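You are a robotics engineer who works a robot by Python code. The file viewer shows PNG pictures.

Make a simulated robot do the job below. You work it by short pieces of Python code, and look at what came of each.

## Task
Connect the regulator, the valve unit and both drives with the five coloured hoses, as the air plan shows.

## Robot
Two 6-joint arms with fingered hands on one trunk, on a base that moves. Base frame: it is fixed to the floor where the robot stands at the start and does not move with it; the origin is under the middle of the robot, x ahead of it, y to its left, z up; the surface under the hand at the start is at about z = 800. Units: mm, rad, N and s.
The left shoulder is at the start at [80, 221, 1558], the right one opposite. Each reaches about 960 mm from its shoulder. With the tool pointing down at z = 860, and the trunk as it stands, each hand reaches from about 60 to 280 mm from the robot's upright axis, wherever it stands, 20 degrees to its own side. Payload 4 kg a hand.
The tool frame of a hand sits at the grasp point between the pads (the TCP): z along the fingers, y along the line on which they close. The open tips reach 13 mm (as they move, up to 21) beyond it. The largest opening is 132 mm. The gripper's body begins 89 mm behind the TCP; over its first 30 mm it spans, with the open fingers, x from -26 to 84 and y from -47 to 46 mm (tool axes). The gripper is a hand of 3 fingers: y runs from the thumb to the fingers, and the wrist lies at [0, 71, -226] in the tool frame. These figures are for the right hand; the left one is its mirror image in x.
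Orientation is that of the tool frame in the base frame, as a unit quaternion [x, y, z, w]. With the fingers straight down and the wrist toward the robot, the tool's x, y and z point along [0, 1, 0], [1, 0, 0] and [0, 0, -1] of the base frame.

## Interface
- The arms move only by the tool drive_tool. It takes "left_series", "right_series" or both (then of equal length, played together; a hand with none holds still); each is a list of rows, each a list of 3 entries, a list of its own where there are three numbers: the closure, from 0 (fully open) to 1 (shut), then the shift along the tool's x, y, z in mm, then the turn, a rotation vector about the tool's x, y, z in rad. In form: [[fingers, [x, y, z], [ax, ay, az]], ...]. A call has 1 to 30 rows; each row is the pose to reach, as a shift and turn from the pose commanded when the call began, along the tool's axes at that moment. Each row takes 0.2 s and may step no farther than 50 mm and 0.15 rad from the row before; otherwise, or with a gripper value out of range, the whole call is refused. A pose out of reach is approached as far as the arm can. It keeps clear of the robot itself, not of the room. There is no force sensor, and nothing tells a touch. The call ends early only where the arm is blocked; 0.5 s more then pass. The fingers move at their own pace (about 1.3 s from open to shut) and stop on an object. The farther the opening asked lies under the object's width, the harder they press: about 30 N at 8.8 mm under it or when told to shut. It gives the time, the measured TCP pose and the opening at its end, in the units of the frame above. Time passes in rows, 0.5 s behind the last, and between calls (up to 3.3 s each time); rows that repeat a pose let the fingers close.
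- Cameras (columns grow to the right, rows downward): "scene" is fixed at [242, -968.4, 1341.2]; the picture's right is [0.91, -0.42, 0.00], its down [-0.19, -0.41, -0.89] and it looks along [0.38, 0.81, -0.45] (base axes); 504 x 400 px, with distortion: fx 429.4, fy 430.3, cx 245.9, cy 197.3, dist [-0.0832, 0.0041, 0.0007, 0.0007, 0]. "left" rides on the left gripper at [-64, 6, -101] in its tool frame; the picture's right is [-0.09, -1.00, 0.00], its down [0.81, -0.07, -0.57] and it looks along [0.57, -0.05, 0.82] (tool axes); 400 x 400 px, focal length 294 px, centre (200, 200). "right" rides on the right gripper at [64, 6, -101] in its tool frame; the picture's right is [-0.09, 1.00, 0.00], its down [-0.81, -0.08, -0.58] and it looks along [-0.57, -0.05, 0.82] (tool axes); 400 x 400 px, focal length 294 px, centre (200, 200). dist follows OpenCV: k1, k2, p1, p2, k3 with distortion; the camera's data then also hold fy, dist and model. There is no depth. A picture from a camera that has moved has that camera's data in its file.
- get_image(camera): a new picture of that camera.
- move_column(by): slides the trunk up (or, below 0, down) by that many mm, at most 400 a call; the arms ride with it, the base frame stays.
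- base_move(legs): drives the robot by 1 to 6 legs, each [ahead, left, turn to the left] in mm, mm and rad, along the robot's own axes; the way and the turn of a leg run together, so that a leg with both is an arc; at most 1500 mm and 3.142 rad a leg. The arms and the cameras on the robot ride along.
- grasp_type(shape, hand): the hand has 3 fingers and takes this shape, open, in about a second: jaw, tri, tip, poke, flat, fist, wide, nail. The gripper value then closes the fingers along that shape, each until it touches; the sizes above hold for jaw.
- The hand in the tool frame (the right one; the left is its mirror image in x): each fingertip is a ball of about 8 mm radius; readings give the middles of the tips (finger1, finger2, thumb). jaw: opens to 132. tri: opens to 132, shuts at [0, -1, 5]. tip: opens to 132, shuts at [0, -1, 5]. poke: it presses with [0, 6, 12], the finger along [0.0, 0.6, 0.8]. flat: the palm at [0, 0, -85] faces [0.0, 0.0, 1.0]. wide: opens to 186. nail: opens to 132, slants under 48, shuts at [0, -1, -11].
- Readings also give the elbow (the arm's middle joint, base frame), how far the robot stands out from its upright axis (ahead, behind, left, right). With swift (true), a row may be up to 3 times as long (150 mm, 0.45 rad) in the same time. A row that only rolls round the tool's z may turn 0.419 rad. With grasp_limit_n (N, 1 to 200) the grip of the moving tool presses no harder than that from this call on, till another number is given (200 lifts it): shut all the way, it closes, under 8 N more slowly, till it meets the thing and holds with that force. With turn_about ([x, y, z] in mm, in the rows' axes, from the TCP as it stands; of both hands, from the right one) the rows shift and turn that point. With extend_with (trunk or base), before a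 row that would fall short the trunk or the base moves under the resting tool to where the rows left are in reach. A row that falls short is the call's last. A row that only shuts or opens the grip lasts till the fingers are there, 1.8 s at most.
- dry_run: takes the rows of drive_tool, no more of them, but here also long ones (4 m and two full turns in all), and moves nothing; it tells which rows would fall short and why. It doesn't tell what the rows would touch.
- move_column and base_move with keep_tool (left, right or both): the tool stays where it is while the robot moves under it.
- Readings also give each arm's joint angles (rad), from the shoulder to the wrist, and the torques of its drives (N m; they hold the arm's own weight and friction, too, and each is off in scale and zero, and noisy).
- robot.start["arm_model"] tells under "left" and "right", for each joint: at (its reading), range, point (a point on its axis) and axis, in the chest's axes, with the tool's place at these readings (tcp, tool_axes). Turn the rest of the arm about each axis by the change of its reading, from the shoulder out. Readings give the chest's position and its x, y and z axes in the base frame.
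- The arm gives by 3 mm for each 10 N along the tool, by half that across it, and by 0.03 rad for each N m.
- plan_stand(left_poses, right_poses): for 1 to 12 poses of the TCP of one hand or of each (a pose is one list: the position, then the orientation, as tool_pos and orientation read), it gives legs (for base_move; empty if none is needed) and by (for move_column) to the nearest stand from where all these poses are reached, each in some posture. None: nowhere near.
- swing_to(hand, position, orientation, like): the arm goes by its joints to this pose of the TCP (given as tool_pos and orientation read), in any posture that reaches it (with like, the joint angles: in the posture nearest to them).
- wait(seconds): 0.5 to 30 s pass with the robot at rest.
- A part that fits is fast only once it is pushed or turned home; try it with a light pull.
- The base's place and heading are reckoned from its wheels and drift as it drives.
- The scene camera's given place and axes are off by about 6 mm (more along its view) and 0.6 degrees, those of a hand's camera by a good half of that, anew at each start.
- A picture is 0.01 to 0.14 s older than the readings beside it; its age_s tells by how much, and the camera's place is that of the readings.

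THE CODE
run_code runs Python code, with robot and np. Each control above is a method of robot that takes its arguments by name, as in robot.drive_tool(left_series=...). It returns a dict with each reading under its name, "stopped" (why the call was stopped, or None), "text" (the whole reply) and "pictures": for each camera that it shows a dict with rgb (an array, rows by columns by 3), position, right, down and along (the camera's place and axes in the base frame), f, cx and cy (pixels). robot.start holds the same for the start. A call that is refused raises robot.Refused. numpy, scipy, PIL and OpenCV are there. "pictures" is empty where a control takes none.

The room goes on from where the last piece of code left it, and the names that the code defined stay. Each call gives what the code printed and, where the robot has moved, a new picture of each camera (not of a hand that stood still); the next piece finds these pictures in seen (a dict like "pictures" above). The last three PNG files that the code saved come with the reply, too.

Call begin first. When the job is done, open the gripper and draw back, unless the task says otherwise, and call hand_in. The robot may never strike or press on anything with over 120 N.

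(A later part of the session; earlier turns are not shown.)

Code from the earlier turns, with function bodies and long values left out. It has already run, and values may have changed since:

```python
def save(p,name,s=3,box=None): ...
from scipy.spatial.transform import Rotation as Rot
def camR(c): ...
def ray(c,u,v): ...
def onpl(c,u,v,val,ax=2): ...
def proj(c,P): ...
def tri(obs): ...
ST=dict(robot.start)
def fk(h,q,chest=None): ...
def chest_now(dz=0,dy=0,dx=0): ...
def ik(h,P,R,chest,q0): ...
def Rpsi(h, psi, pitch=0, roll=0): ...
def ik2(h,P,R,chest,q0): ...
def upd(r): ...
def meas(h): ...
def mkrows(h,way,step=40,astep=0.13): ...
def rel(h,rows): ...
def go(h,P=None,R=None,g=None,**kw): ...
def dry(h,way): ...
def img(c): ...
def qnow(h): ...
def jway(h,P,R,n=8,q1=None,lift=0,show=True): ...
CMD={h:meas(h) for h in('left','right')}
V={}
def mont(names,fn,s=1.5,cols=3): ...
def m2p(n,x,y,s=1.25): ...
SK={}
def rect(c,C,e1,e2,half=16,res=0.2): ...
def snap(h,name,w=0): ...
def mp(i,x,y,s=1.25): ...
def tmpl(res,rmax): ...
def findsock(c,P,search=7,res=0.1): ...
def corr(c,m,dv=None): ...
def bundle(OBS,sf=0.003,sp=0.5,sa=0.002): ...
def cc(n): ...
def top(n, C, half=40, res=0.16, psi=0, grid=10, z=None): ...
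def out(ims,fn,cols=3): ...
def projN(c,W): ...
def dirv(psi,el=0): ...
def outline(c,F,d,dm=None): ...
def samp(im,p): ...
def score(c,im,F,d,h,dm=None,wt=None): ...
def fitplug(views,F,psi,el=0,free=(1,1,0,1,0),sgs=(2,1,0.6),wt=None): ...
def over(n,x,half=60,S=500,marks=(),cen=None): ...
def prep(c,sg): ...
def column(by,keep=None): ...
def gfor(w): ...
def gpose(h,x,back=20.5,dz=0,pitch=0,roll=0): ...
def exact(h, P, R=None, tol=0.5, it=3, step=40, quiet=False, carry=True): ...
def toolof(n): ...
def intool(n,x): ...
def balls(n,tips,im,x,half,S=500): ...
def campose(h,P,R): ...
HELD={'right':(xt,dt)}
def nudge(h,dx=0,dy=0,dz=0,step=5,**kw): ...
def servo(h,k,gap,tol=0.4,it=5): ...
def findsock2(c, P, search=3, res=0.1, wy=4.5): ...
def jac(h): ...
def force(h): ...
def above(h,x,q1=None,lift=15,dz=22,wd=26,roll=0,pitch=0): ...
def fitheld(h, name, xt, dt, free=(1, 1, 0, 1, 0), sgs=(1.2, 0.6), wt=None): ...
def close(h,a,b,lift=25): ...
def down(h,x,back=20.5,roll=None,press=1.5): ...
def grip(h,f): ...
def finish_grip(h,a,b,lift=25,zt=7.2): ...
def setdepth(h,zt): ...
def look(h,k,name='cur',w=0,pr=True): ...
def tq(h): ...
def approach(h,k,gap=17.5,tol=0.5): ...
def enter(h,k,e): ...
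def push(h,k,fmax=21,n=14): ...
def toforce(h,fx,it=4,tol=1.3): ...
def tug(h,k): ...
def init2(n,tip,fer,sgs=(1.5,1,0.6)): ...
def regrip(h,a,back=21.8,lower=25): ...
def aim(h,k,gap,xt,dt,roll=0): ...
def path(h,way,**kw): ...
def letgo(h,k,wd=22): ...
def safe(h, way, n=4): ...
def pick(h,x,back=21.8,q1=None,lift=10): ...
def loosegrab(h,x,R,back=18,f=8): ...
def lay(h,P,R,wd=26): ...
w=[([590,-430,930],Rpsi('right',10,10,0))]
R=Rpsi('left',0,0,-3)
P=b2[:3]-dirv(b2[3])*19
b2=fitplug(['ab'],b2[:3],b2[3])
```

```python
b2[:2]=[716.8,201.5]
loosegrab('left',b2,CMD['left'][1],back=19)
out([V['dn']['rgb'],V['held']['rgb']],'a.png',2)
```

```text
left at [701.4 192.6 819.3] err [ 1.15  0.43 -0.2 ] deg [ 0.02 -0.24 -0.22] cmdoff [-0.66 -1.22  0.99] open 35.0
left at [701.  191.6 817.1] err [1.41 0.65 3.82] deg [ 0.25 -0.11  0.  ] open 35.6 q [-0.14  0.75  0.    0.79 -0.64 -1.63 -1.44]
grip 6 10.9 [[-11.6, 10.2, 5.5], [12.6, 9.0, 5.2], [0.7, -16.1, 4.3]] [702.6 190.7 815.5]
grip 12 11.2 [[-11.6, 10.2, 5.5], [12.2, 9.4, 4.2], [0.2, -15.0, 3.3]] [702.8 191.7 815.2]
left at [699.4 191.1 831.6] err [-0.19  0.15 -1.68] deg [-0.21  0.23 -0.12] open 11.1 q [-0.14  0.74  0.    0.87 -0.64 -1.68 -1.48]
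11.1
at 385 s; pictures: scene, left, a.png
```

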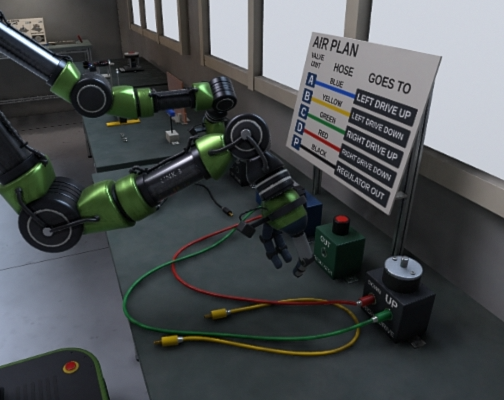

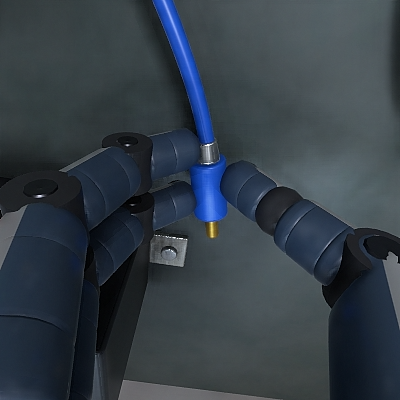

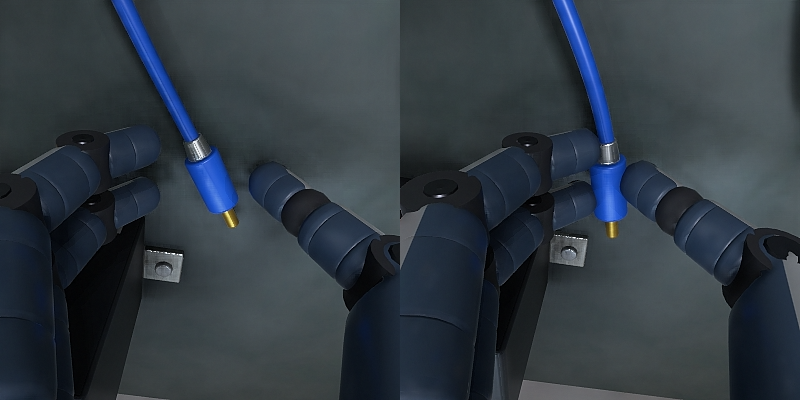

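```python
for n,p in dict(k1tip=(160,258),k1fer=(290,297),k1mid=(480,322),x1=(640,340),x2=(708,425),k2a=(640,505),k2b=(520,543),k2fer=(373,628),k2tip=(328,665),bl=(800,175)).items(): print(n,onpl(cc('kk1'),p[0]/2.5,p[1]/2.5,804))
grip('left',18)
w=[([675,185,860],Rpsi('left',-5,0,-3)),([640,110,875],Rpsi('left',-40,0,-3)),([580,30,865],Rpsi('left',-70,0,-3)),([545,0,840],Rpsi('left',-75,0,-3))]
if safe('left',w):path('left',w,step=20)
snap('left','cur');save(snap('scene','s'),'b.png',5,(100,130,300,280))
```

```text
k1tip [437.01   9.66 804.  ]
k1fer [473.01  37.03 804.  ]
k1mid [519.56  88.27 804.  ]
x1 [559.19 133.73 804.  ]
x2 [608.9  138.94 804.  ]
k2a [631.68  96.16 804.  ]
k2b [621.25  39.04 804.  ]
k2fer [629.24 -57.76 804.  ]
k2tip [639.12 -98.58 804.  ]
bl [535.53 203.76 804.  ]
grip 18 10.7 [[-12.5, 9.9, 4.9], [11.9, 9.2, 5.0], [-0.3, -14.2, 2.4]] [699.4 191.3 831.6]
left at [543.8  -0.  839.5] err [-1.2 -0.  -0.5] deg [-0.08 -0.07  0.12] open 10.8 q [-0.53  0.26  0.    1.66 -0.45 -1.44 -2.4 ]
at 390 s; pictures: scene, left, b.png
```

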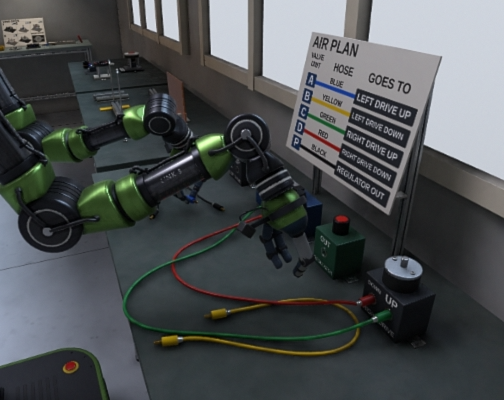

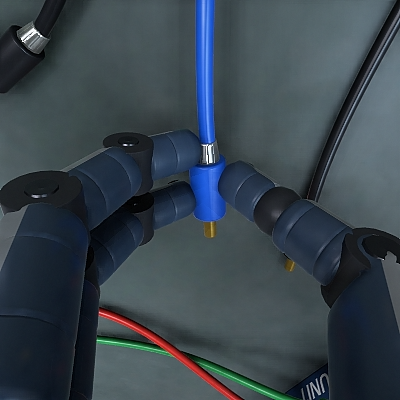

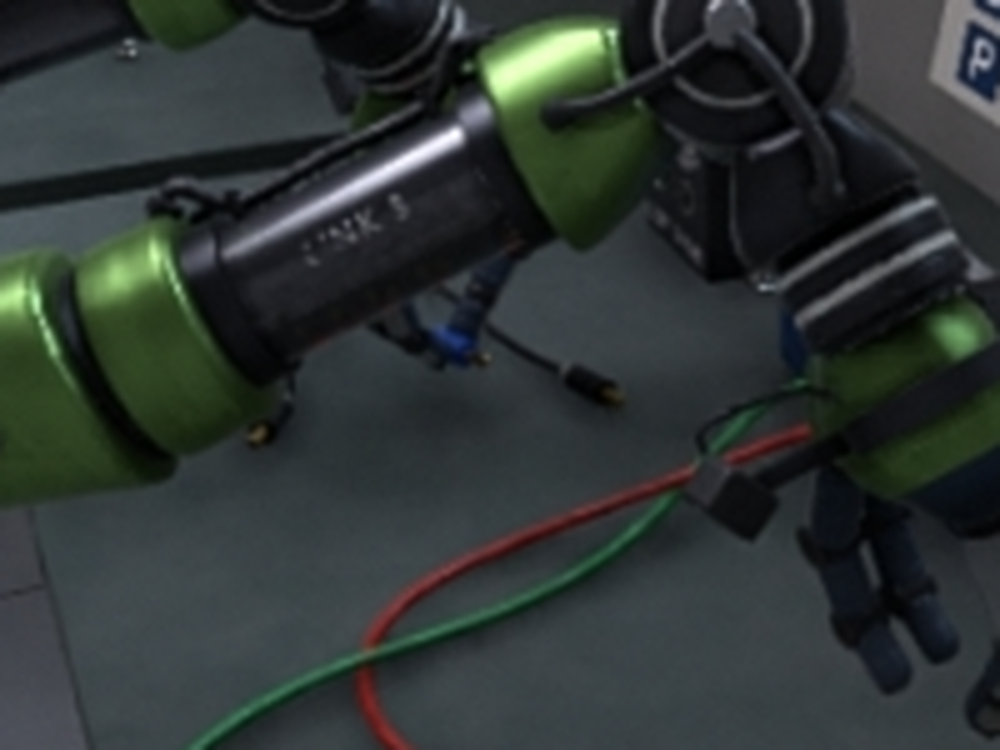

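```python
lay('left',np.array([540,10]),Rpsi('left',-75,0,-3))
w=jway('left',[480,130,950],Rpsi('left',-45,10),show=False)
if safe('left',w):path('left',w);go('left',g=0,quiet=True)
snap('left','kk2',0.5);save(V['kk2'],'a.png',2.5)
```

```text
left at [537.3   9.1 818.6] err [-2.7 -0.9  1.1] deg [-0.08 -0.07  0.21] open 10.8 q [-0.52  0.22  0.    1.64 -0.44 -1.39 -2.39]
left at [478.6 129.2 952.2] err [-1.4 -0.8  2.2] deg [-0.09 -0.02  0.  ] open 25.4 q [-0.34  0.06  0.    2.26 -0.56 -1.79 -2.23]
at 397 s; pictures: scene, left, a.png
```

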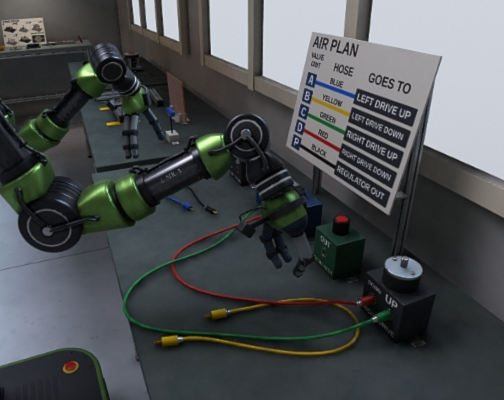

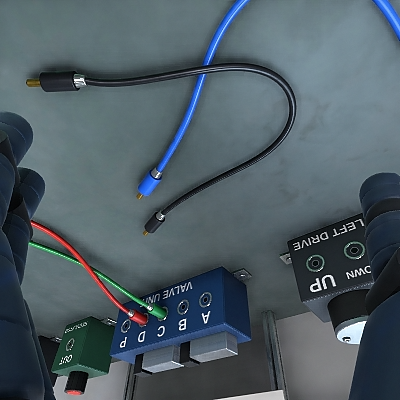

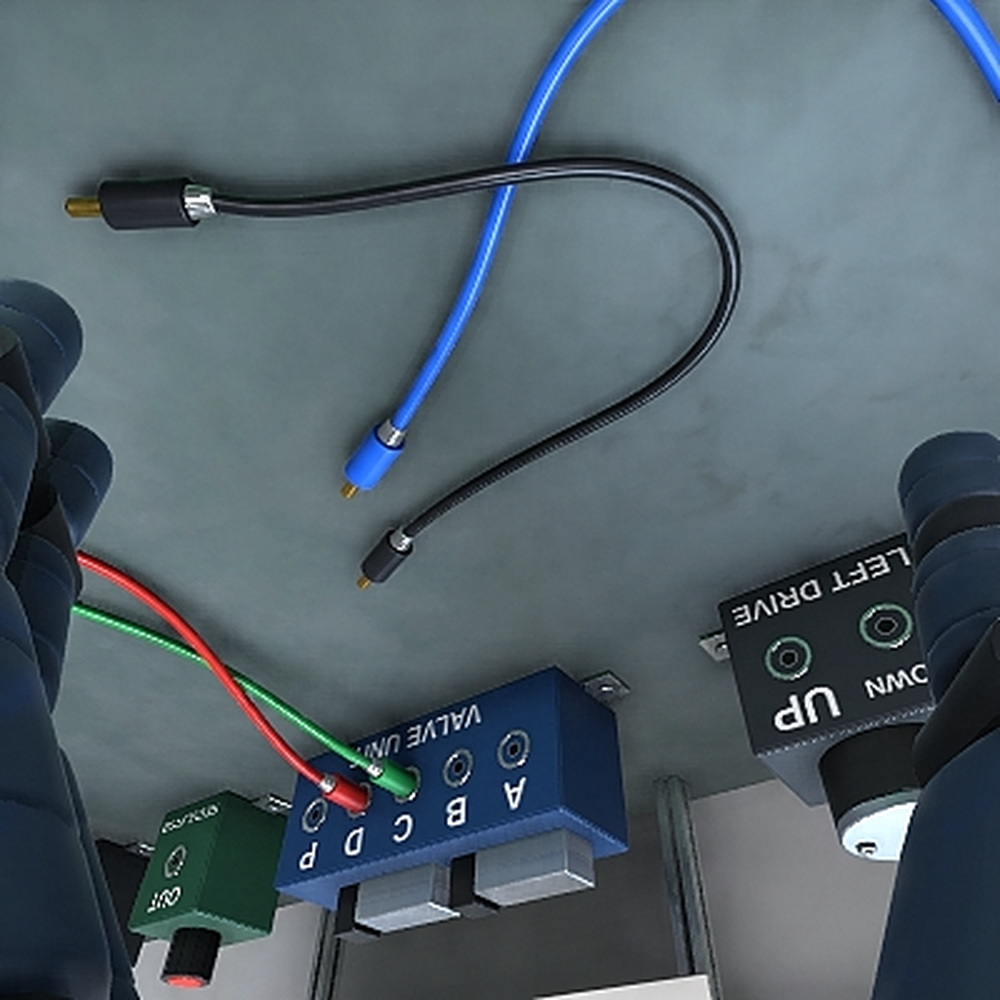

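```python
k1=init2('kk2',(27,83),(81,80.5),sgs=(1,0.6));k2=init2('kk2',(145,234),(160,216.5),sgs=(1,0.6))
out([over('kk2',k1,50),over('kk2',k2,40)],'a.png',2)
for dz in(0,40,80,120):
    P,R=gpose('right',k1,roll=3);q,e=ik2('right',P,R,chest_now(dz),np.array([-0.6,0.4,0,1.4,0.6,-1.8,1.2]));print('k1',dz,q,'%.1f'%e,ik2('right',P+[0,0,22],R,chest_now(dz),q))
    P,R=gpose('right',k2,roll=3);q,e=ik2('right',P,R,chest_now(dz),np.array([-0.4,0.4,0,1.4,0.0,-1.8,0]));print('k2',dz,q,'%.1f'%e,ik2('right',P+[0,0,22],R,chest_now(dz),q))
```

```text
plug [ 414.9    18.23  807.5  -126.48    0.  ] len 44
plug [593.34 -49.05 807.5  -73.15   0.  ] len 40
k1 0 [-0.51  0.19  0.    1.66  0.66 -2.01  1.41] 9.1 (array([-0.52,  0.18,  0.  ,  1.73,  0.67, -2.01,  1.45]), np.float64(19.118194148143413))
k2 0 [-0.35  0.99  0.    0.26  0.04 -2.01  0.06] 30.6 (array([-0.35,  1.02,  0.  ,  0.25,  0.04, -2.01,  0.07]), np.float64(39.541850485558975))
k1 40 [-0.51  0.2   0.    1.54  0.63 -1.96  1.33] 0.0 (array([-0.51,  0.2 ,  0.  ,  1.6 ,  0.65, -2.01,  1.37]), np.float64(0.7479989199105552))
k2 40 [-0.35  0.81  0.    0.51  0.04 -2.01  0.07] 14.2 (array([-0.35,  0.91,  0.  ,  0.37,  0.04, -2.01,  0.06]), np.float64(24.2910709103633))
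k1 80 [-0.51  0.2   0.    1.43  0.61 -1.87  1.26] 0.0 (array([-0.51,  0.19,  0.  ,  1.49,  0.62, -1.92,  1.3 ]), np.float64(7.611447142603992e-13))
k2 80 [-0.35  0.76  0.    0.51  0.04 -1.92  0.06] 0.0 (array([-0.35,  0.74,  0.  ,  0.61,  0.04, -2.01,  0.07]), np.float64(3.883977199163603))
k1 120 [-0.51  0.21  0.    1.29  0.59 -1.77  1.19] 0.0 (array([-0.51,  0.2 ,  0.  ,  1.37,  0.6 , -1.82,  1.22]), np.float64(6.344576838626235e-13))
k2 120 [-0.35  0.84  0.    0.25  0.04 -1.7   0.05] 9.5 (array([-0.35,  0.87,  0.  ,  0.25,  0.04, -1.76,  0.06]), np.float64(1.2284044636520286))
at 397 s; pictures: a.png
```

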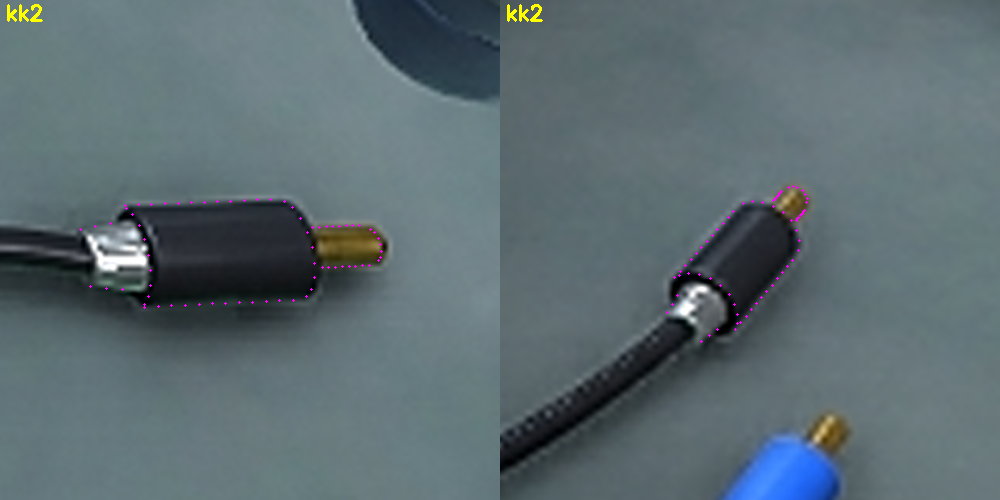

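```python
w=jway('left',[470,380,930],Rpsi('left',-15,25),show=False)
if safe('left',w):path('left',w)
column(90)
P,R=gpose('right',k1,dz=22,roll=3)
w=jway('right',P+[0,0,25],R,q1=np.array([-0.5,0.2,0,1.45,0.6,-1.9,1.3]),n=10)
if safe('right',w):
    path('right',w);snap('right','ab',0.5);k1=fitplug(['ab'],k1[:3],k1[3],sgs=(1.5,1,0.6));print(k1);out([over('ab',k1,70,500)],'a.png',1)
```

```text
left at [470.  381.3 926.6] err [ 0.   1.3 -3.4] deg [-0.05  0.19 -0.09] open 131.5 q [ 0.4  -0.1   0.    2.29 -0.31 -1.44 -2.16]
chest [3.3, -1.2, 1430.8] None [array([ 470.7,  382.4, 1015.9]), array([ 590.1, -429.4,  977.8])]
q target [-0.51  0.2   0.    1.54  0.63 -1.96  1.33] e 0.0
[[ 626.03  650.41  663.44  665.32  655.81  634.23  599.88  552.75  494.18  427.09]
 [-353.62 -283.05 -220.07 -165.19 -117.62  -76.14  -39.89   -8.8    16.4    34.71]
 [ 967.12  962.37  958.92  952.85  941.79  925.43  905.49  885.3   868.98  860.5 ]]
right at [426.3  36.5 864.6] err [-0.79  1.79  4.1 ] deg [-0.16 -0.1   0.12] open 25.1 q [-0.52  0.19  0.    1.57  0.64 -1.97  1.34]
[ 414.05   16.21  807.5  -126.35    0.  ]
at 408 s; pictures: scene, right, left, a.png
```

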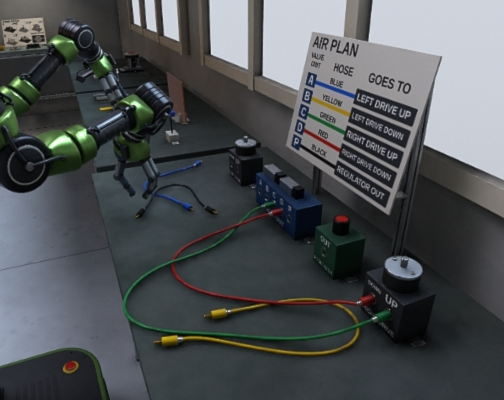

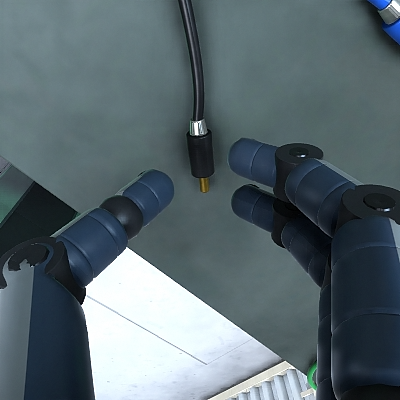

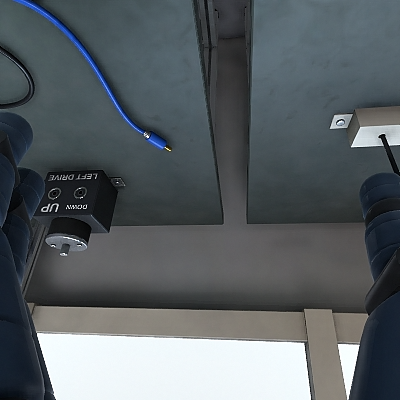

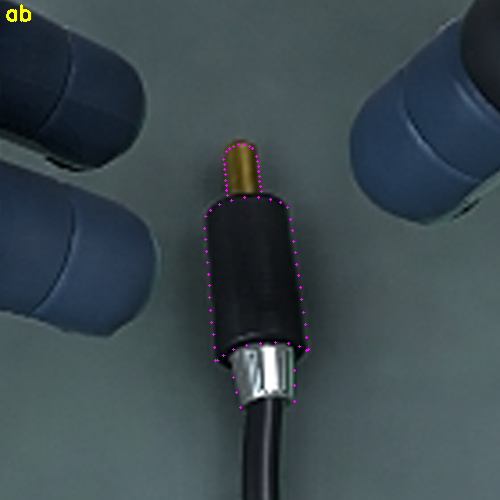

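```python
xx=pick('right',k1,back=21.3,lift=0)
```

```text
right at [425.1  31.8 839. ] err [-1.1  -0.92  3.5 ] deg [-0.26 -0.16 -0.12] open 25.1 q [-0.51  0.17  0.    1.5   0.62 -1.91  1.29]
plug [ 414.4    15.74  807.5  -126.33    0.  ]
right at [426.6  32.4 818.3] err [-0.42 -0.5  -1.2 ] deg [-0.05 -0.05 -0.18] cmdoff [ 1.92  0.39 -4.08] open 25.1
in tool [-22.32  -2.49  11.56   0.26  -0.  ]
corr [-1.9   0.14  0.  ] -6.203476119756374
right at [425.8  34.  816.2] err [-1.62  0.6   6.98] deg [-0.   -0.15 -0.02] open 24.0 q [-0.51  0.18  0.    1.42  0.61 -1.85  1.24]
in tool [-21.16  -1.07   6.5    0.06   0.  ]
grip 6 8.3 [[11.8, 9.9, 6.8], [-12.0, 11.8, 6.1], [0.5, -13.4, 3.5]] [426.   33.8 816.1]
in tool [-21.05  -1.87   6.5   -4.65   0.  ]
grip 12 8.5 [[11.5, 10.2, 5.5], [-13.2, 12.0, 6.0], [-0.6, -14.6, 3.1]] [427.1  33.7 813.9]
grip 20 9.4 [[11.5, 10.2, 5.5], [-12.7, 12.2, 5.2], [0.8, -12.5, 3.2]] [427.2  33.5 813.4]
right at [425.7  32.7 836.5] err [-1.72 -0.7   2.28] deg [-0.05 -0.06 -0.28] open 9.3 q [-0.51  0.18  0.    1.5   0.61 -1.9   1.28]
in tool [-21.62  -1.65   6.5   -3.29   0.  ]
at 419 s; pictures: scene, right, a.png
```

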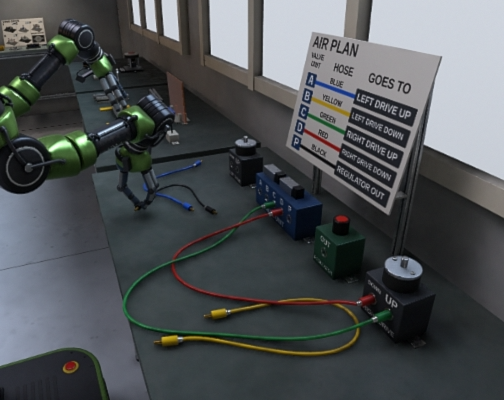

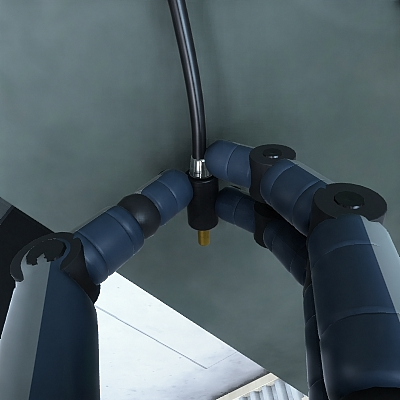

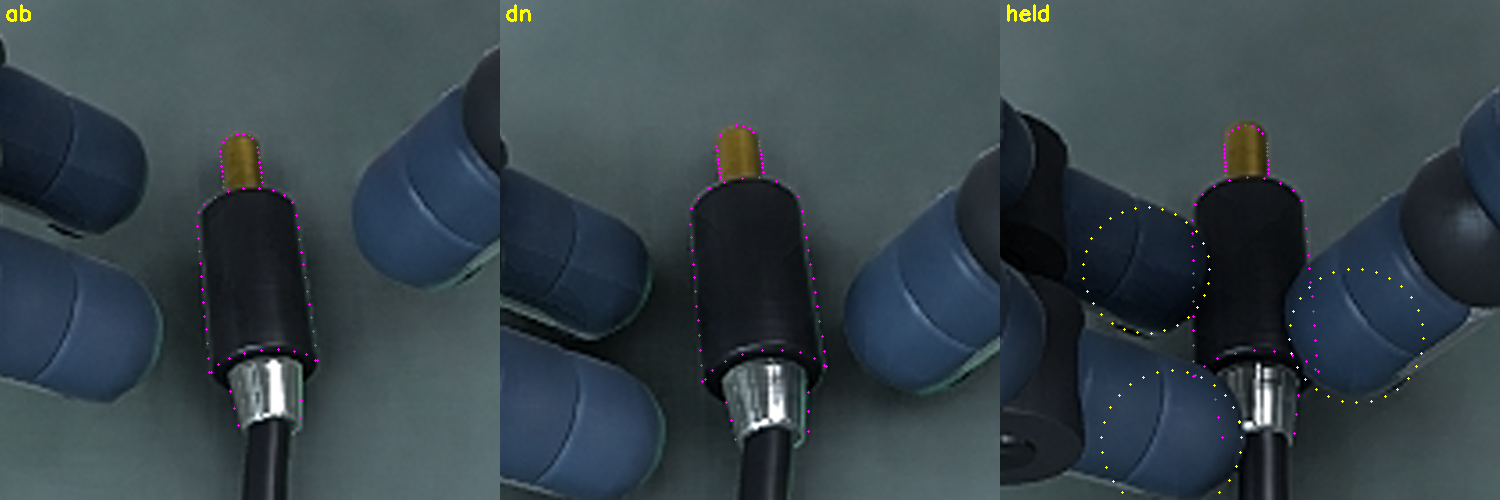

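```python
w=jway('right',[560,-220,950],Rpsi('right',-15,10),q1=np.array([-0.1,0.3,0,1.5,-0.7,-1.7,-1.3]),n=10,lift=30)
if safe('right',w):path('right',w,step=25)
save(snap('scene','s'),'b.png',4,(100,130,400,350))
```

```text
q target [-0.17  0.27  0.    1.67 -0.78 -2.   -1.4 ] e 0.0
[[ 470.33  507.33  537.48  560.47  576.37  585.49  588.16  584.68  575.23  560.  ]
 [  17.19    0.09  -18.1   -37.9   -60.    -85.15 -113.89 -146.34 -182.08 -220.  ]
 [ 849.47  868.25  887.64  905.22  919.38  929.51  936.03  940.27  944.17  950.  ]]
limit at [537.48 -18.1  887.64] [-0.4   0.22  0.    1.59  0.2  -1.99  0.49] 2.0741058086643819e-13
limit at [548.98 -28.   896.43] [-0.39  0.23  0.    1.6   0.13 -2.01  0.35] 1.0074910602500559e-07
limit at [560.47 -37.9  905.22] [-0.37  0.23  0.    1.62  0.06 -2.01  0.21] 1.0249931025469379
limit at [568.42 -48.95 912.3 ] [-0.35  0.23  0.    1.63 -0.01 -2.01  0.07] 3.1810489362919854
limit at [576.37 -60.   919.38] [-0.33  0.24  0.    1.64 -0.08 -2.01 -0.07] 3.461048044252585
limit at [580.93 -72.57 924.44] [-0.32  0.24  0.    1.65 -0.15 -2.01 -0.2 ] 4.77096242944478
limit at [585.49 -85.15 929.51] [-0.3   0.25  0.    1.66 -0.22 -2.01 -0.34] 4.242578265657881
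limit at [586.83 -99.52 932.77] [-0.28  0.25  0.    1.66 -0.3  -2.01 -0.48] 4.843623611517284
limit at [ 588.16 -113.89  936.03] [-0.27  0.25  0.    1.67 -0.37 -2.01 -0.62] 3.5980915294754054
limit at [ 586.42 -130.11  938.15] [-0.25  0.26  0.    1.67 -0.44 -2.01 -0.75] 3.697240237129838
limit at [ 584.68 -146.34  940.27] [-0.23  0.26  0.    1.67 -0.51 -2.01 -0.88] 1.9046897443400885
limit at [ 579.95 -164.21  942.22] [-0.22  0.27  0.    1.67 -0.58 -2.01 -1.02] 1.7741733312059422
limit at [ 575.23 -182.08  944.17] [-0.2   0.27  0.    1.67 -0.64 -2.01 -1.14] 2.0761619555306126e-13
limit at [ 567.61 -201.04  947.09] [-0.18  0.27  0.    1.67 -0.71 -2.01 -1.27] 3.0561236055067416e-13
limit at [ 560. -220.  950.] [-0.17  0.27  0.    1.67 -0.78 -2.   -1.4 ] 5.178133540696399e-13
at 419 s; pictures: b.png
```

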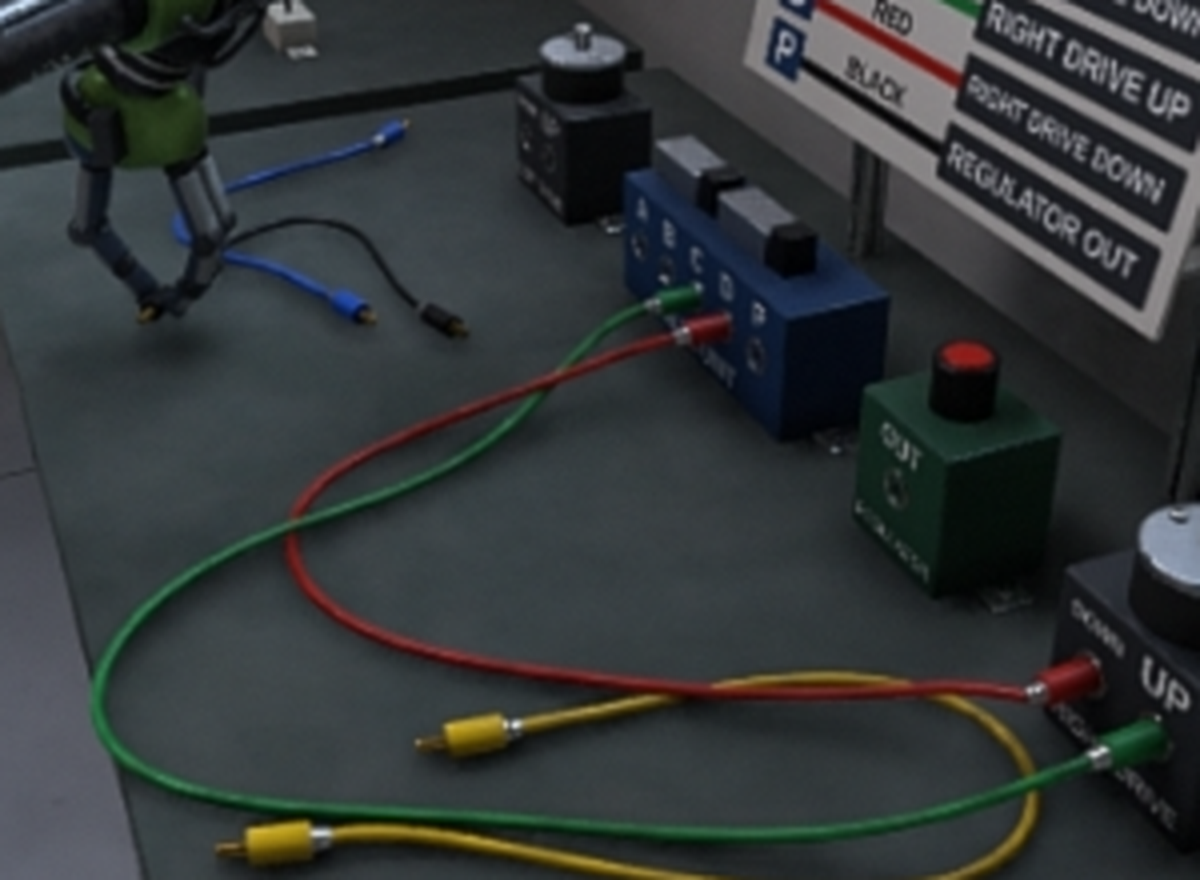

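```python
def qway(h,vias,P,R,qseed=None,n=5,show=True):
    ch=chest_now();q0=qnow(h);q1,e=ik2(h,np.array(P,float),R,ch,np.array(qseed if qseed is not None else vias[-1]))
    qs=[q0]+[np.array(v,float) for v in vias]+[q1];p0,r0,_=fk(h,q0,ch);d0=CMD[h][0]-p0;a0=Rot.from_matrix(CMD[h][1]@r0.T).as_rotvec();way=[]
    for j in range(len(qs)-1):
        for i in range(1,n+1):
            s=i/n;p,r,_=fk(h,qs[j]+(qs[j+1]-qs[j])*s,ch);k=(1-s) if j==0 else 0
            way.append((p+d0*k,Rot.from_rotvec(a0*k).as_matrix()@r))
    way[-1]=(np.array(P,float),R)
    if show:print('q',q1,'e %.1f'%e);print(np.array([np.r_[w[0],np.degrees(np.arccos(-w[1][2,2]))] for w in way]).T.round(0))
    return way
w=qway('right',[[-0.38,0.1,0,1.68,0.1,-1.85,0.3]],[590,-260,920],Rpsi('right',-8,5),qseed=[-0.1,0.3,0,1.5,-0.7,-1.7,-1.3])
if safe('right',w):path('right',w,step=25)
save(snap('scene','s'),'b.png',4,(100,130,400,350))
```

```text
q [-0.06  0.35  0.    1.48 -0.73 -1.83 -1.53] e 0.0
[[ 455.  480.  502.  519.  533.  568.  591.  602.  602.  590.]
 [  20.    5.  -10.  -25.  -41.  -68. -103. -147. -200. -260.]
 [ 837.  843.  851.  862.  873.  883.  890.  896.  905.  920.]
 [  11.   18.   25.   30.   35.   37.   34.   28.   17.    5.]]
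right at [ 590.3 -261.1  921.3] err [ 0.3 -1.1  1.3] deg [ 0.24  0.04 -0.14] open 9.4 q [-0.07  0.34  0.    1.51 -0.73 -1.85 -1.54]
at 425 s; pictures: scene, right, b.png
```

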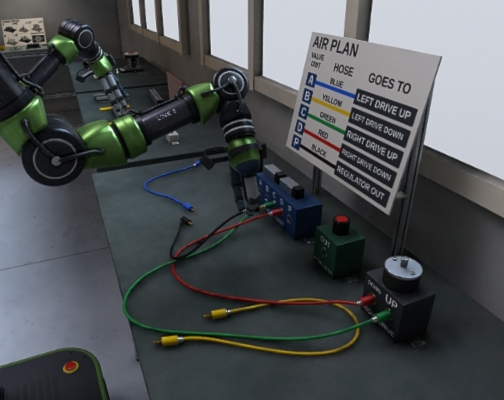

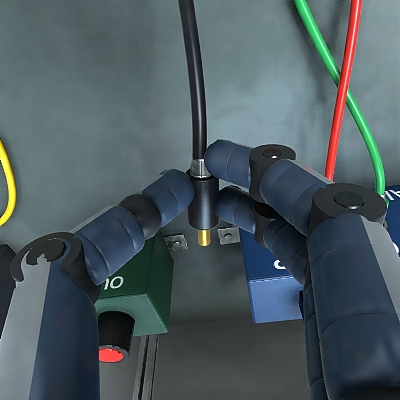

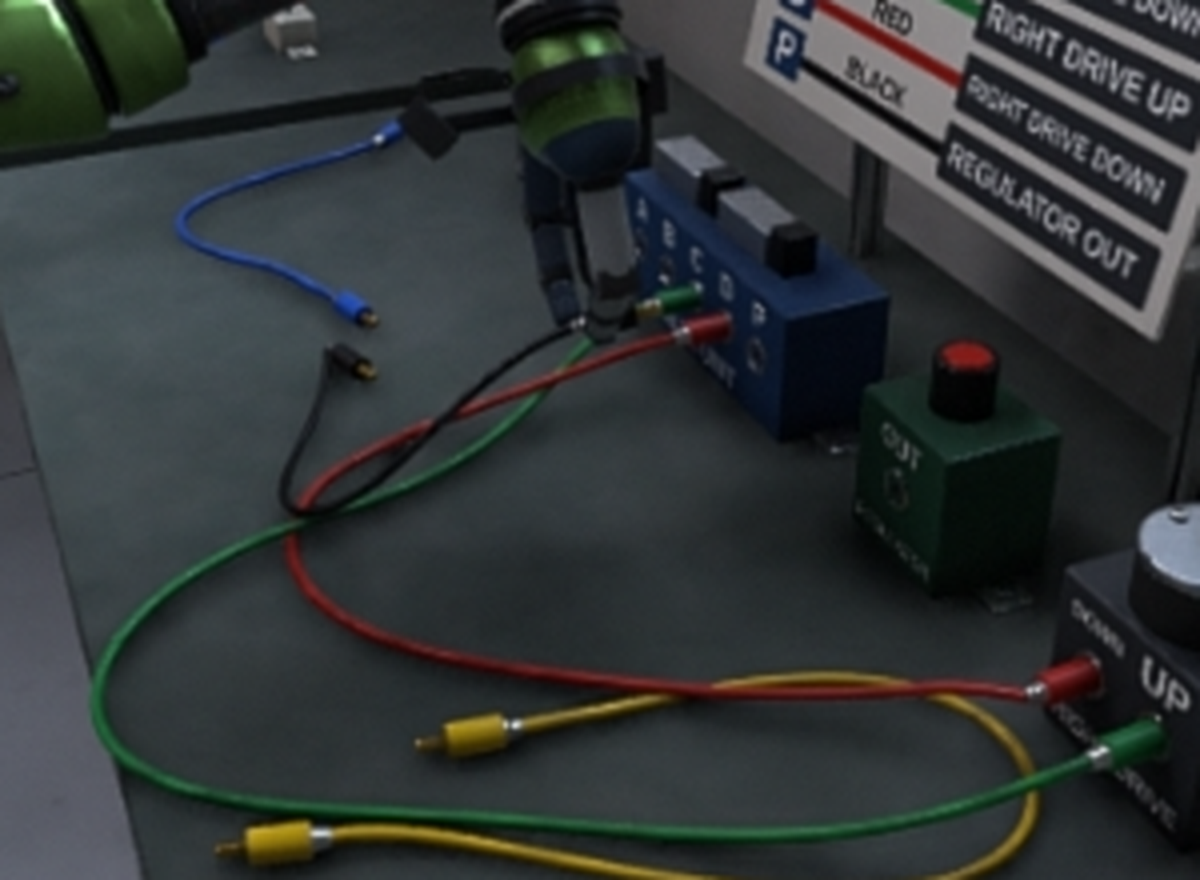

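```python
go('right',[610,-330,880],Rpsi('right',0,0),step=20)
column(-80,'right')
P,R=aim('right','O',32,*HELD['right']);print(ik2('right',P+[37,0,0],R,chest_now(),qnow('right')))
path('right',[(P+[-12,0,8],R),(P,R)],step=20)
x,S,e=look('right','O');a,b,xx=fitheld('right','cur',*HELD['right']);HELD['right']=(a,b)
out([over('cur',xx,70,600,marks=[S])],'a.png',1)
```

```text
right at [ 608.1 -331.7  881.3] err [-1.9 -1.7  1.3] deg [ 0.23 -0.23  0.11] open 9.4 q [ 0.08  0.4   0.    1.3  -0.69 -1.62 -1.71]
chest [3.9, -0.2, 1353.7] None [array([469.3, 383.4, 937.7]), array([ 609.1, -330.7,  882.1])]
(array([ 0.13,  0.71,  0.  ,  0.92, -0.69, -1.53, -1.72]), np.float64(1.6501507763373027e-13))
right at [ 653.1 -372.1  851.5] err [-0.87 -0.4  -0.77] deg [-0.35  0.34 -0.23] open 9.4 q [ 0.14  0.56  0.    1.18 -0.69 -1.61 -1.79]
gap 32.3  tip dy -0.51 dz -0.21 | yaw -0.1 el -0.2 | sock 0.81 [-0.  -0.3  0.1] cmd-meas [0.3 0.7 0. ] F [ 0.2 -1.2 -0.7]
in tool [-21.98  -1.71   6.5   -3.57   0.  ]
at 430 s; pictures: scene, right, left, a.png
```

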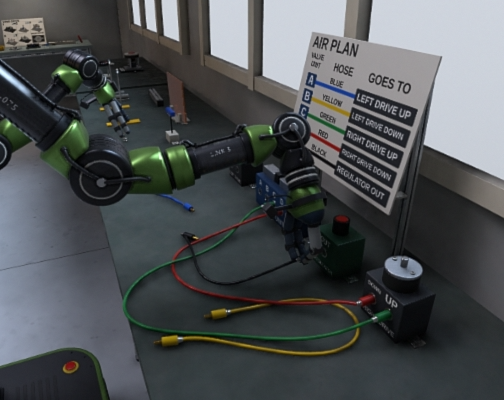

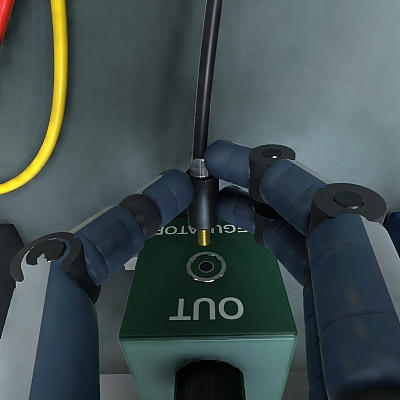

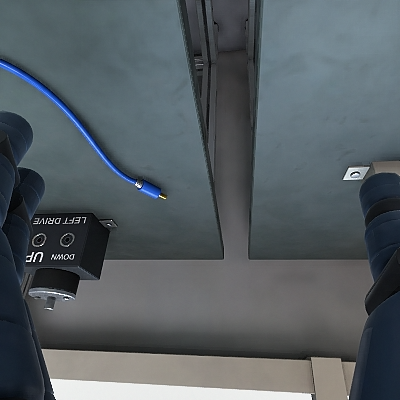

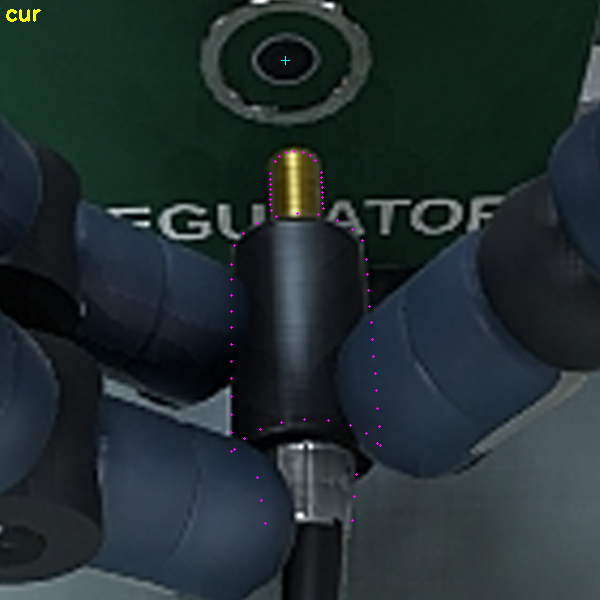

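```python
def reheld(h,z,el,name='cur'):
    a,b=HELD[h];s=-1 if h=='right' else 1
    a=a+np.array([s*0.83,0,1])*(z-a[2]);b=np.array([b[0],b[1],0]);b/=np.linalg.norm(b);b=b*np.cos(np.radians(el))+[0,0,np.sin(np.radians(el))]
    a,b,xx=fitheld(h,name,a,b,sgs=(0.8,0.6),wt=dict(t=2,p=1.5));HELD[h]=(a,b);return xx
def reaim(h,k,gap,roll=0):
    x,S,e=look(h,k,pr=False);P,R=aim(h,k,gap,*HELD[h],roll=roll);go(h,P+(CMD[h][0]-toolof('cur')[0]),R,step=10,quiet=True)
fitheld('right','cur',*HELD['right'],free=(1,1,0,1,1),sgs=(0.8,0.6),wt=dict(t=2,p=1.5))
reheld('right',5.9,-1.5);reaim('right','O',24)
x,S,e=approach('right','O');im0=over('cur',x,50,500,marks=[S])
ims,e=enter('right','O',e);out([im0]+ims,'a.png',2)
```

```text
in tool [-21.94  -1.74   6.5   -3.19  -2.64]
in tool [-21.31  -1.69   5.9   -3.27  -1.5 ]
gap 23.8  tip dy -0.39 dz -0.54 | yaw -0.1 el -0.1 | sock 0.76 [0.  0.9 0.5] cmd-meas [ 0.1  0.1 -0. ] F [0. 0. 0.]
gap 22.0  tip dy 0.18 dz 0.28 | yaw -0.1 el 0.1 | sock 0.74 [ 0.   0.9 -1.1] cmd-meas [ 0.6 -0.2  1.4] F [ 0.2 -0.1  0. ]
gap 19.3  tip dy -0.41 dz 0.48 | yaw -0.1 el 0.0 | sock 0.72 [ 0.   0.6 -1.5] cmd-meas [1.6 0.5 1.3] F [ 0.7 -0.4 -0.5]
gap 16.8  tip dy 0.36 dz -0.45 | yaw -0.2 el -0.0 | sock 0.76 [ 0.   0.3 -1.1] cmd-meas [0.4 0.3 1.5] F [0.1 0.1 0.6]
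gap 14.2  tip dy -0.03 dz -0.57 | yaw -0.1 el -0.0 | sock 0.78 [ 0.   0.6 -0.3] cmd-meas [0.2 0.5 0.8] F [ 0.6 -0.  -0.4]
gap 11.8  tip dy -0.03 dz -1.28 | yaw -0.1 el 0.0 | sock 0.73 [ 0.   0.1 -0.1] cmd-meas [0.2 1.  1.4] F [ 0.8  0.1 -1.6]
gap 11.8  tip dy 0.32 dz -0.57 | yaw -0.2 el -0.2 | sock 0.67 [ 0.   0.2 -0.7] cmd-meas [2.7 0.4 1.2] F [ 3.3  0.7 -0.5]
at 436 s; pictures: scene, right, a.png
```

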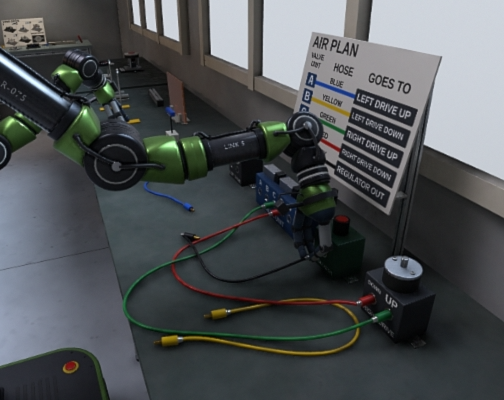

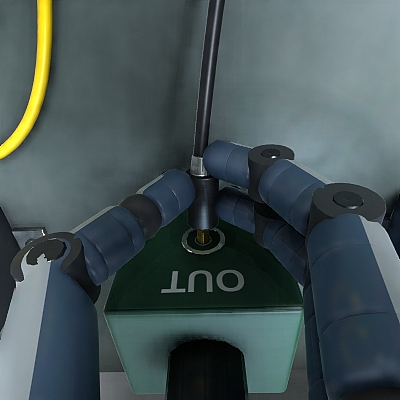

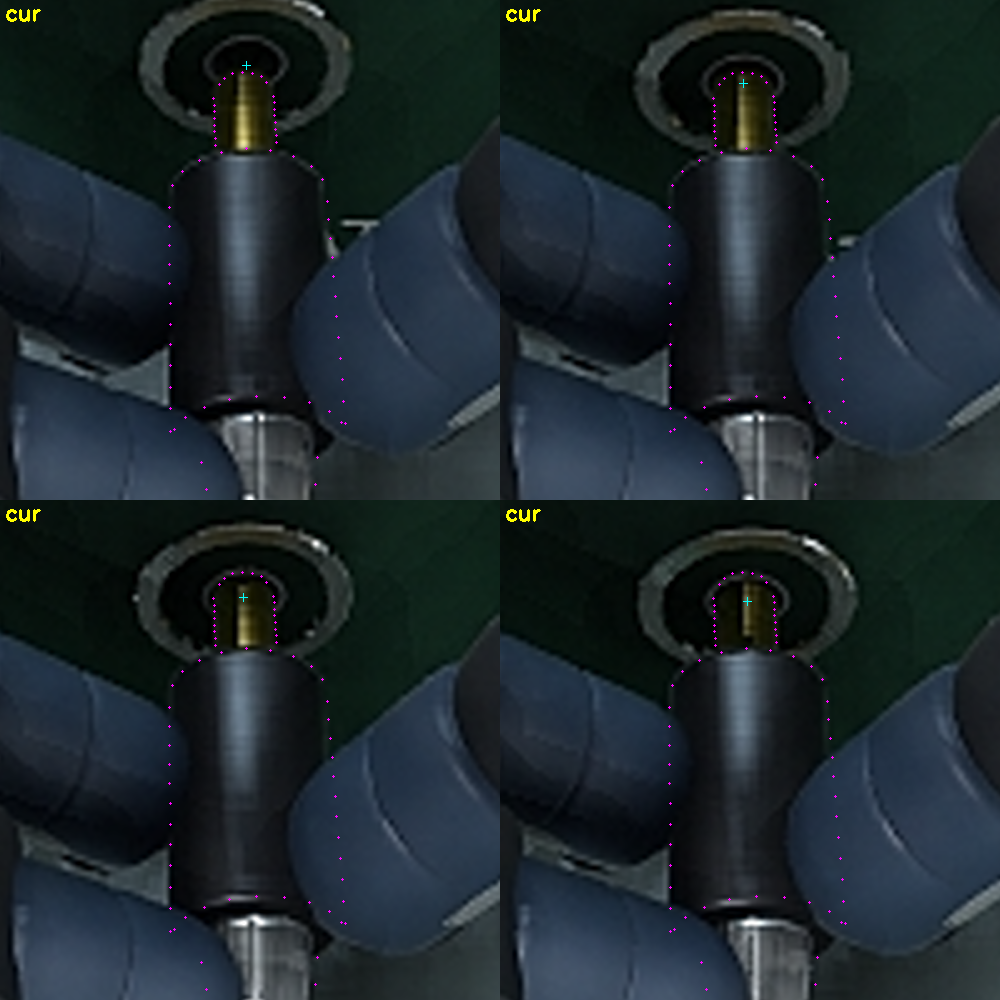

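```python
nudge('right',1.5,0,0.9);x,S,e=look('right','O');i1=over('cur',x,50,400)
nudge('right',1.5,0,0.3);x,S,e=look('right','O');i2=over('cur',x,50,400);ims=[]
if e[0]<10.3: ims=push('right','O')
out([i1,i2]+ims[-4:],'a.png',3)
```

```text
gap 10.6  tip dy 0.57 dz -0.26 | yaw -0.3 el -0.1 | sock 0.67 [0.  0.1 0.6] cmd-meas [3.1 0.1 0.5] F [3.8 1.3 1. ]
gap 9.9  tip dy 0.51 dz 0.13 | yaw -0.2 el -0.2 | sock 0.71 [-0.  -0.5 -0.9] cmd-meas [3.8 0.8 1.8] F [6.1 0.9 0.2]
gap 7.7  tip dy 1.60 dz 3.52 | yaw -0.1 el -0.1 | sock 0.63 [0. 0. 0.] cmd-meas [ 3.6 -0.8 -1.4] F [ 5.3 -0.1 -3.3]
gap 5.8  tip dy 1.33 dz 3.08 | yaw -0.1 el -0.4 | sock 0.65 [0. 0. 0.] cmd-meas [ 3.7 -0.6 -0.2] F [ 7.4 -1.1 -2.3]
gap 5.6  tip dy 1.64 dz 3.96 | yaw -0.1 el -0.6 | sock 0.63 [0. 0. 0.] cmd-meas [ 5.5 -0.8 -0.1] F [13.2 -1.2 -2.6]
gap 6.1  tip dy 1.04 dz 3.68 | yaw -0.2 el -0.8 | sock 0.61 [0. 0. 0.] cmd-meas [ 8.  -0.2  1. ] F [16.  -0.3 -1.1]
gap 6.1  tip dy 0.58 dz 3.59 | yaw -0.1 el -1.1 | sock 0.59 [0. 0. 0.] cmd-meas [9.9 0.2 1.7] F [20.3 -1.  -2. ]
gap 4.1  tip dy 0.56 dz 5.01 | yaw -0.1 el -1.4 | sock 0.54 [0. 0. 0.] cmd-meas [9.9 0.4 1. ] F [23.8  0.2 -2.9]
at 441 s; pictures: scene, right, a.png
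```

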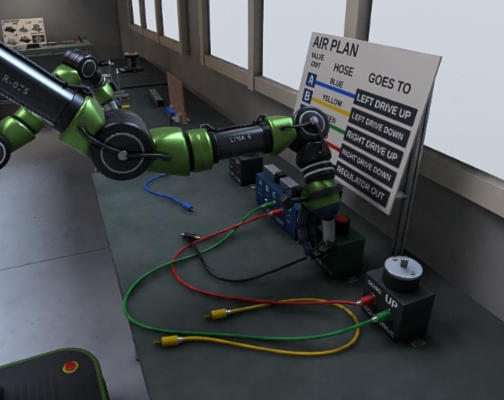

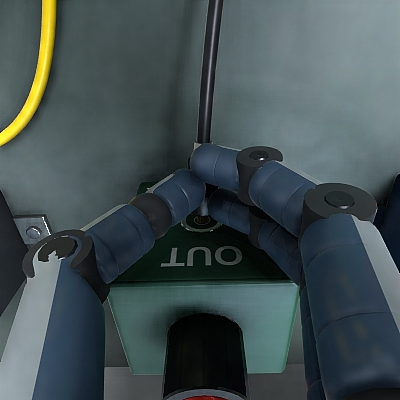

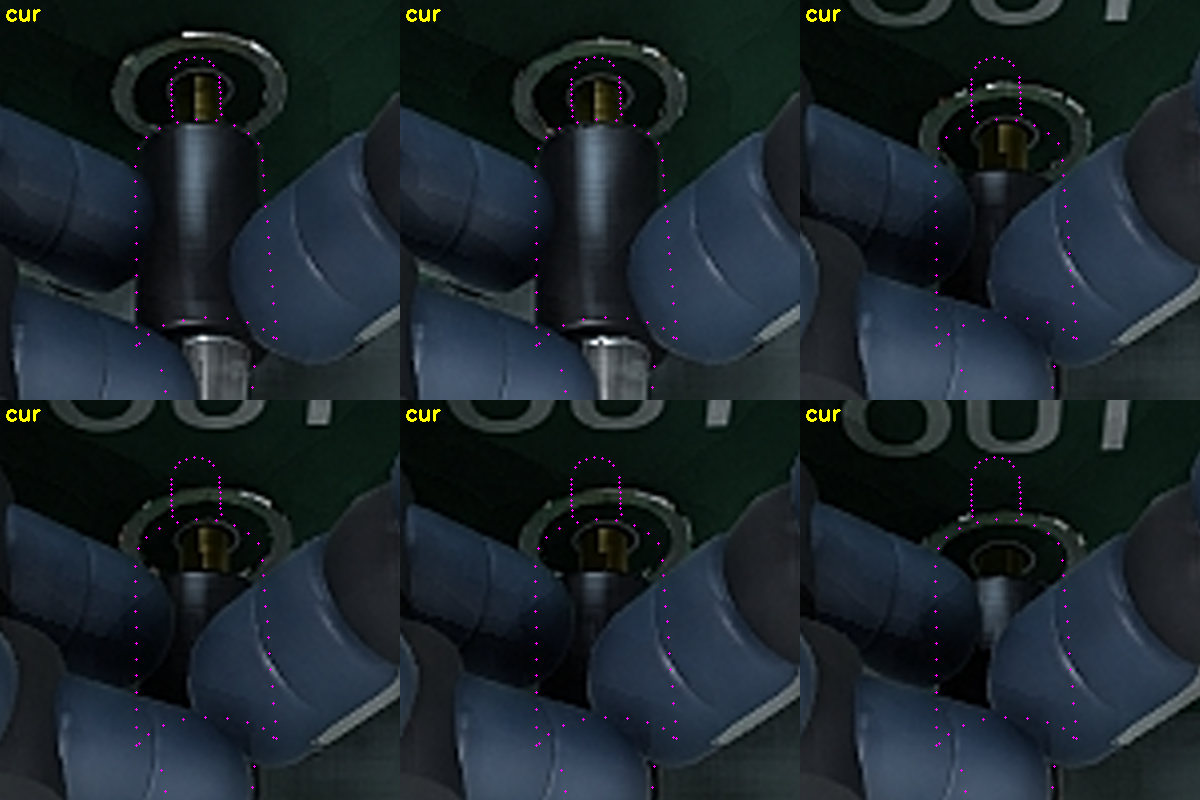

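```python
print(ST['right_opening'],ST['right_fingertips'],meas('right')[0],CMD['right'][0],force('right'))
nudge('right',-5,0,-1.5);print(force('right'));nudge('right',-3,0,-1);print(force('right'))
x,S,e=look('right','O');print(ST['right_opening'],ST['right_fingertips'],meas('right')[0])
out([over('cur',x,50,700,marks=[SK['O']])],'a.png',1)
save(snap('scene','s'),'b.png',10,(280,220,370,290))
```

```text
4.1 [[11.8, 3.6, 3.5], [-11.8, 8.9, 4.7], [-0.5, -7.2, 1.4]] [ 683.4 -372.4  857.4] [ 692.41 -371.96  859.11] [23.79  0.21 -2.87]
[16.25 -0.64 -5.77]
[ 8.7  -0.85 -5.65]
gap 3.8  tip dy 1.07 dz 4.56 | yaw 0.0 el -0.6 | sock 0.49 [0. 0. 0.] cmd-meas [ 1.7  0.3 -0.6] F [ 8.7 -0.8 -5.7]
4.5 [[12.5, 2.1, 2.7], [-11.8, 8.9, 4.7], [-0.2, -8.3, 3.0]] [ 683.3 -372.1  856.9]
at 443 s; pictures: scene, a.png, b.png
```

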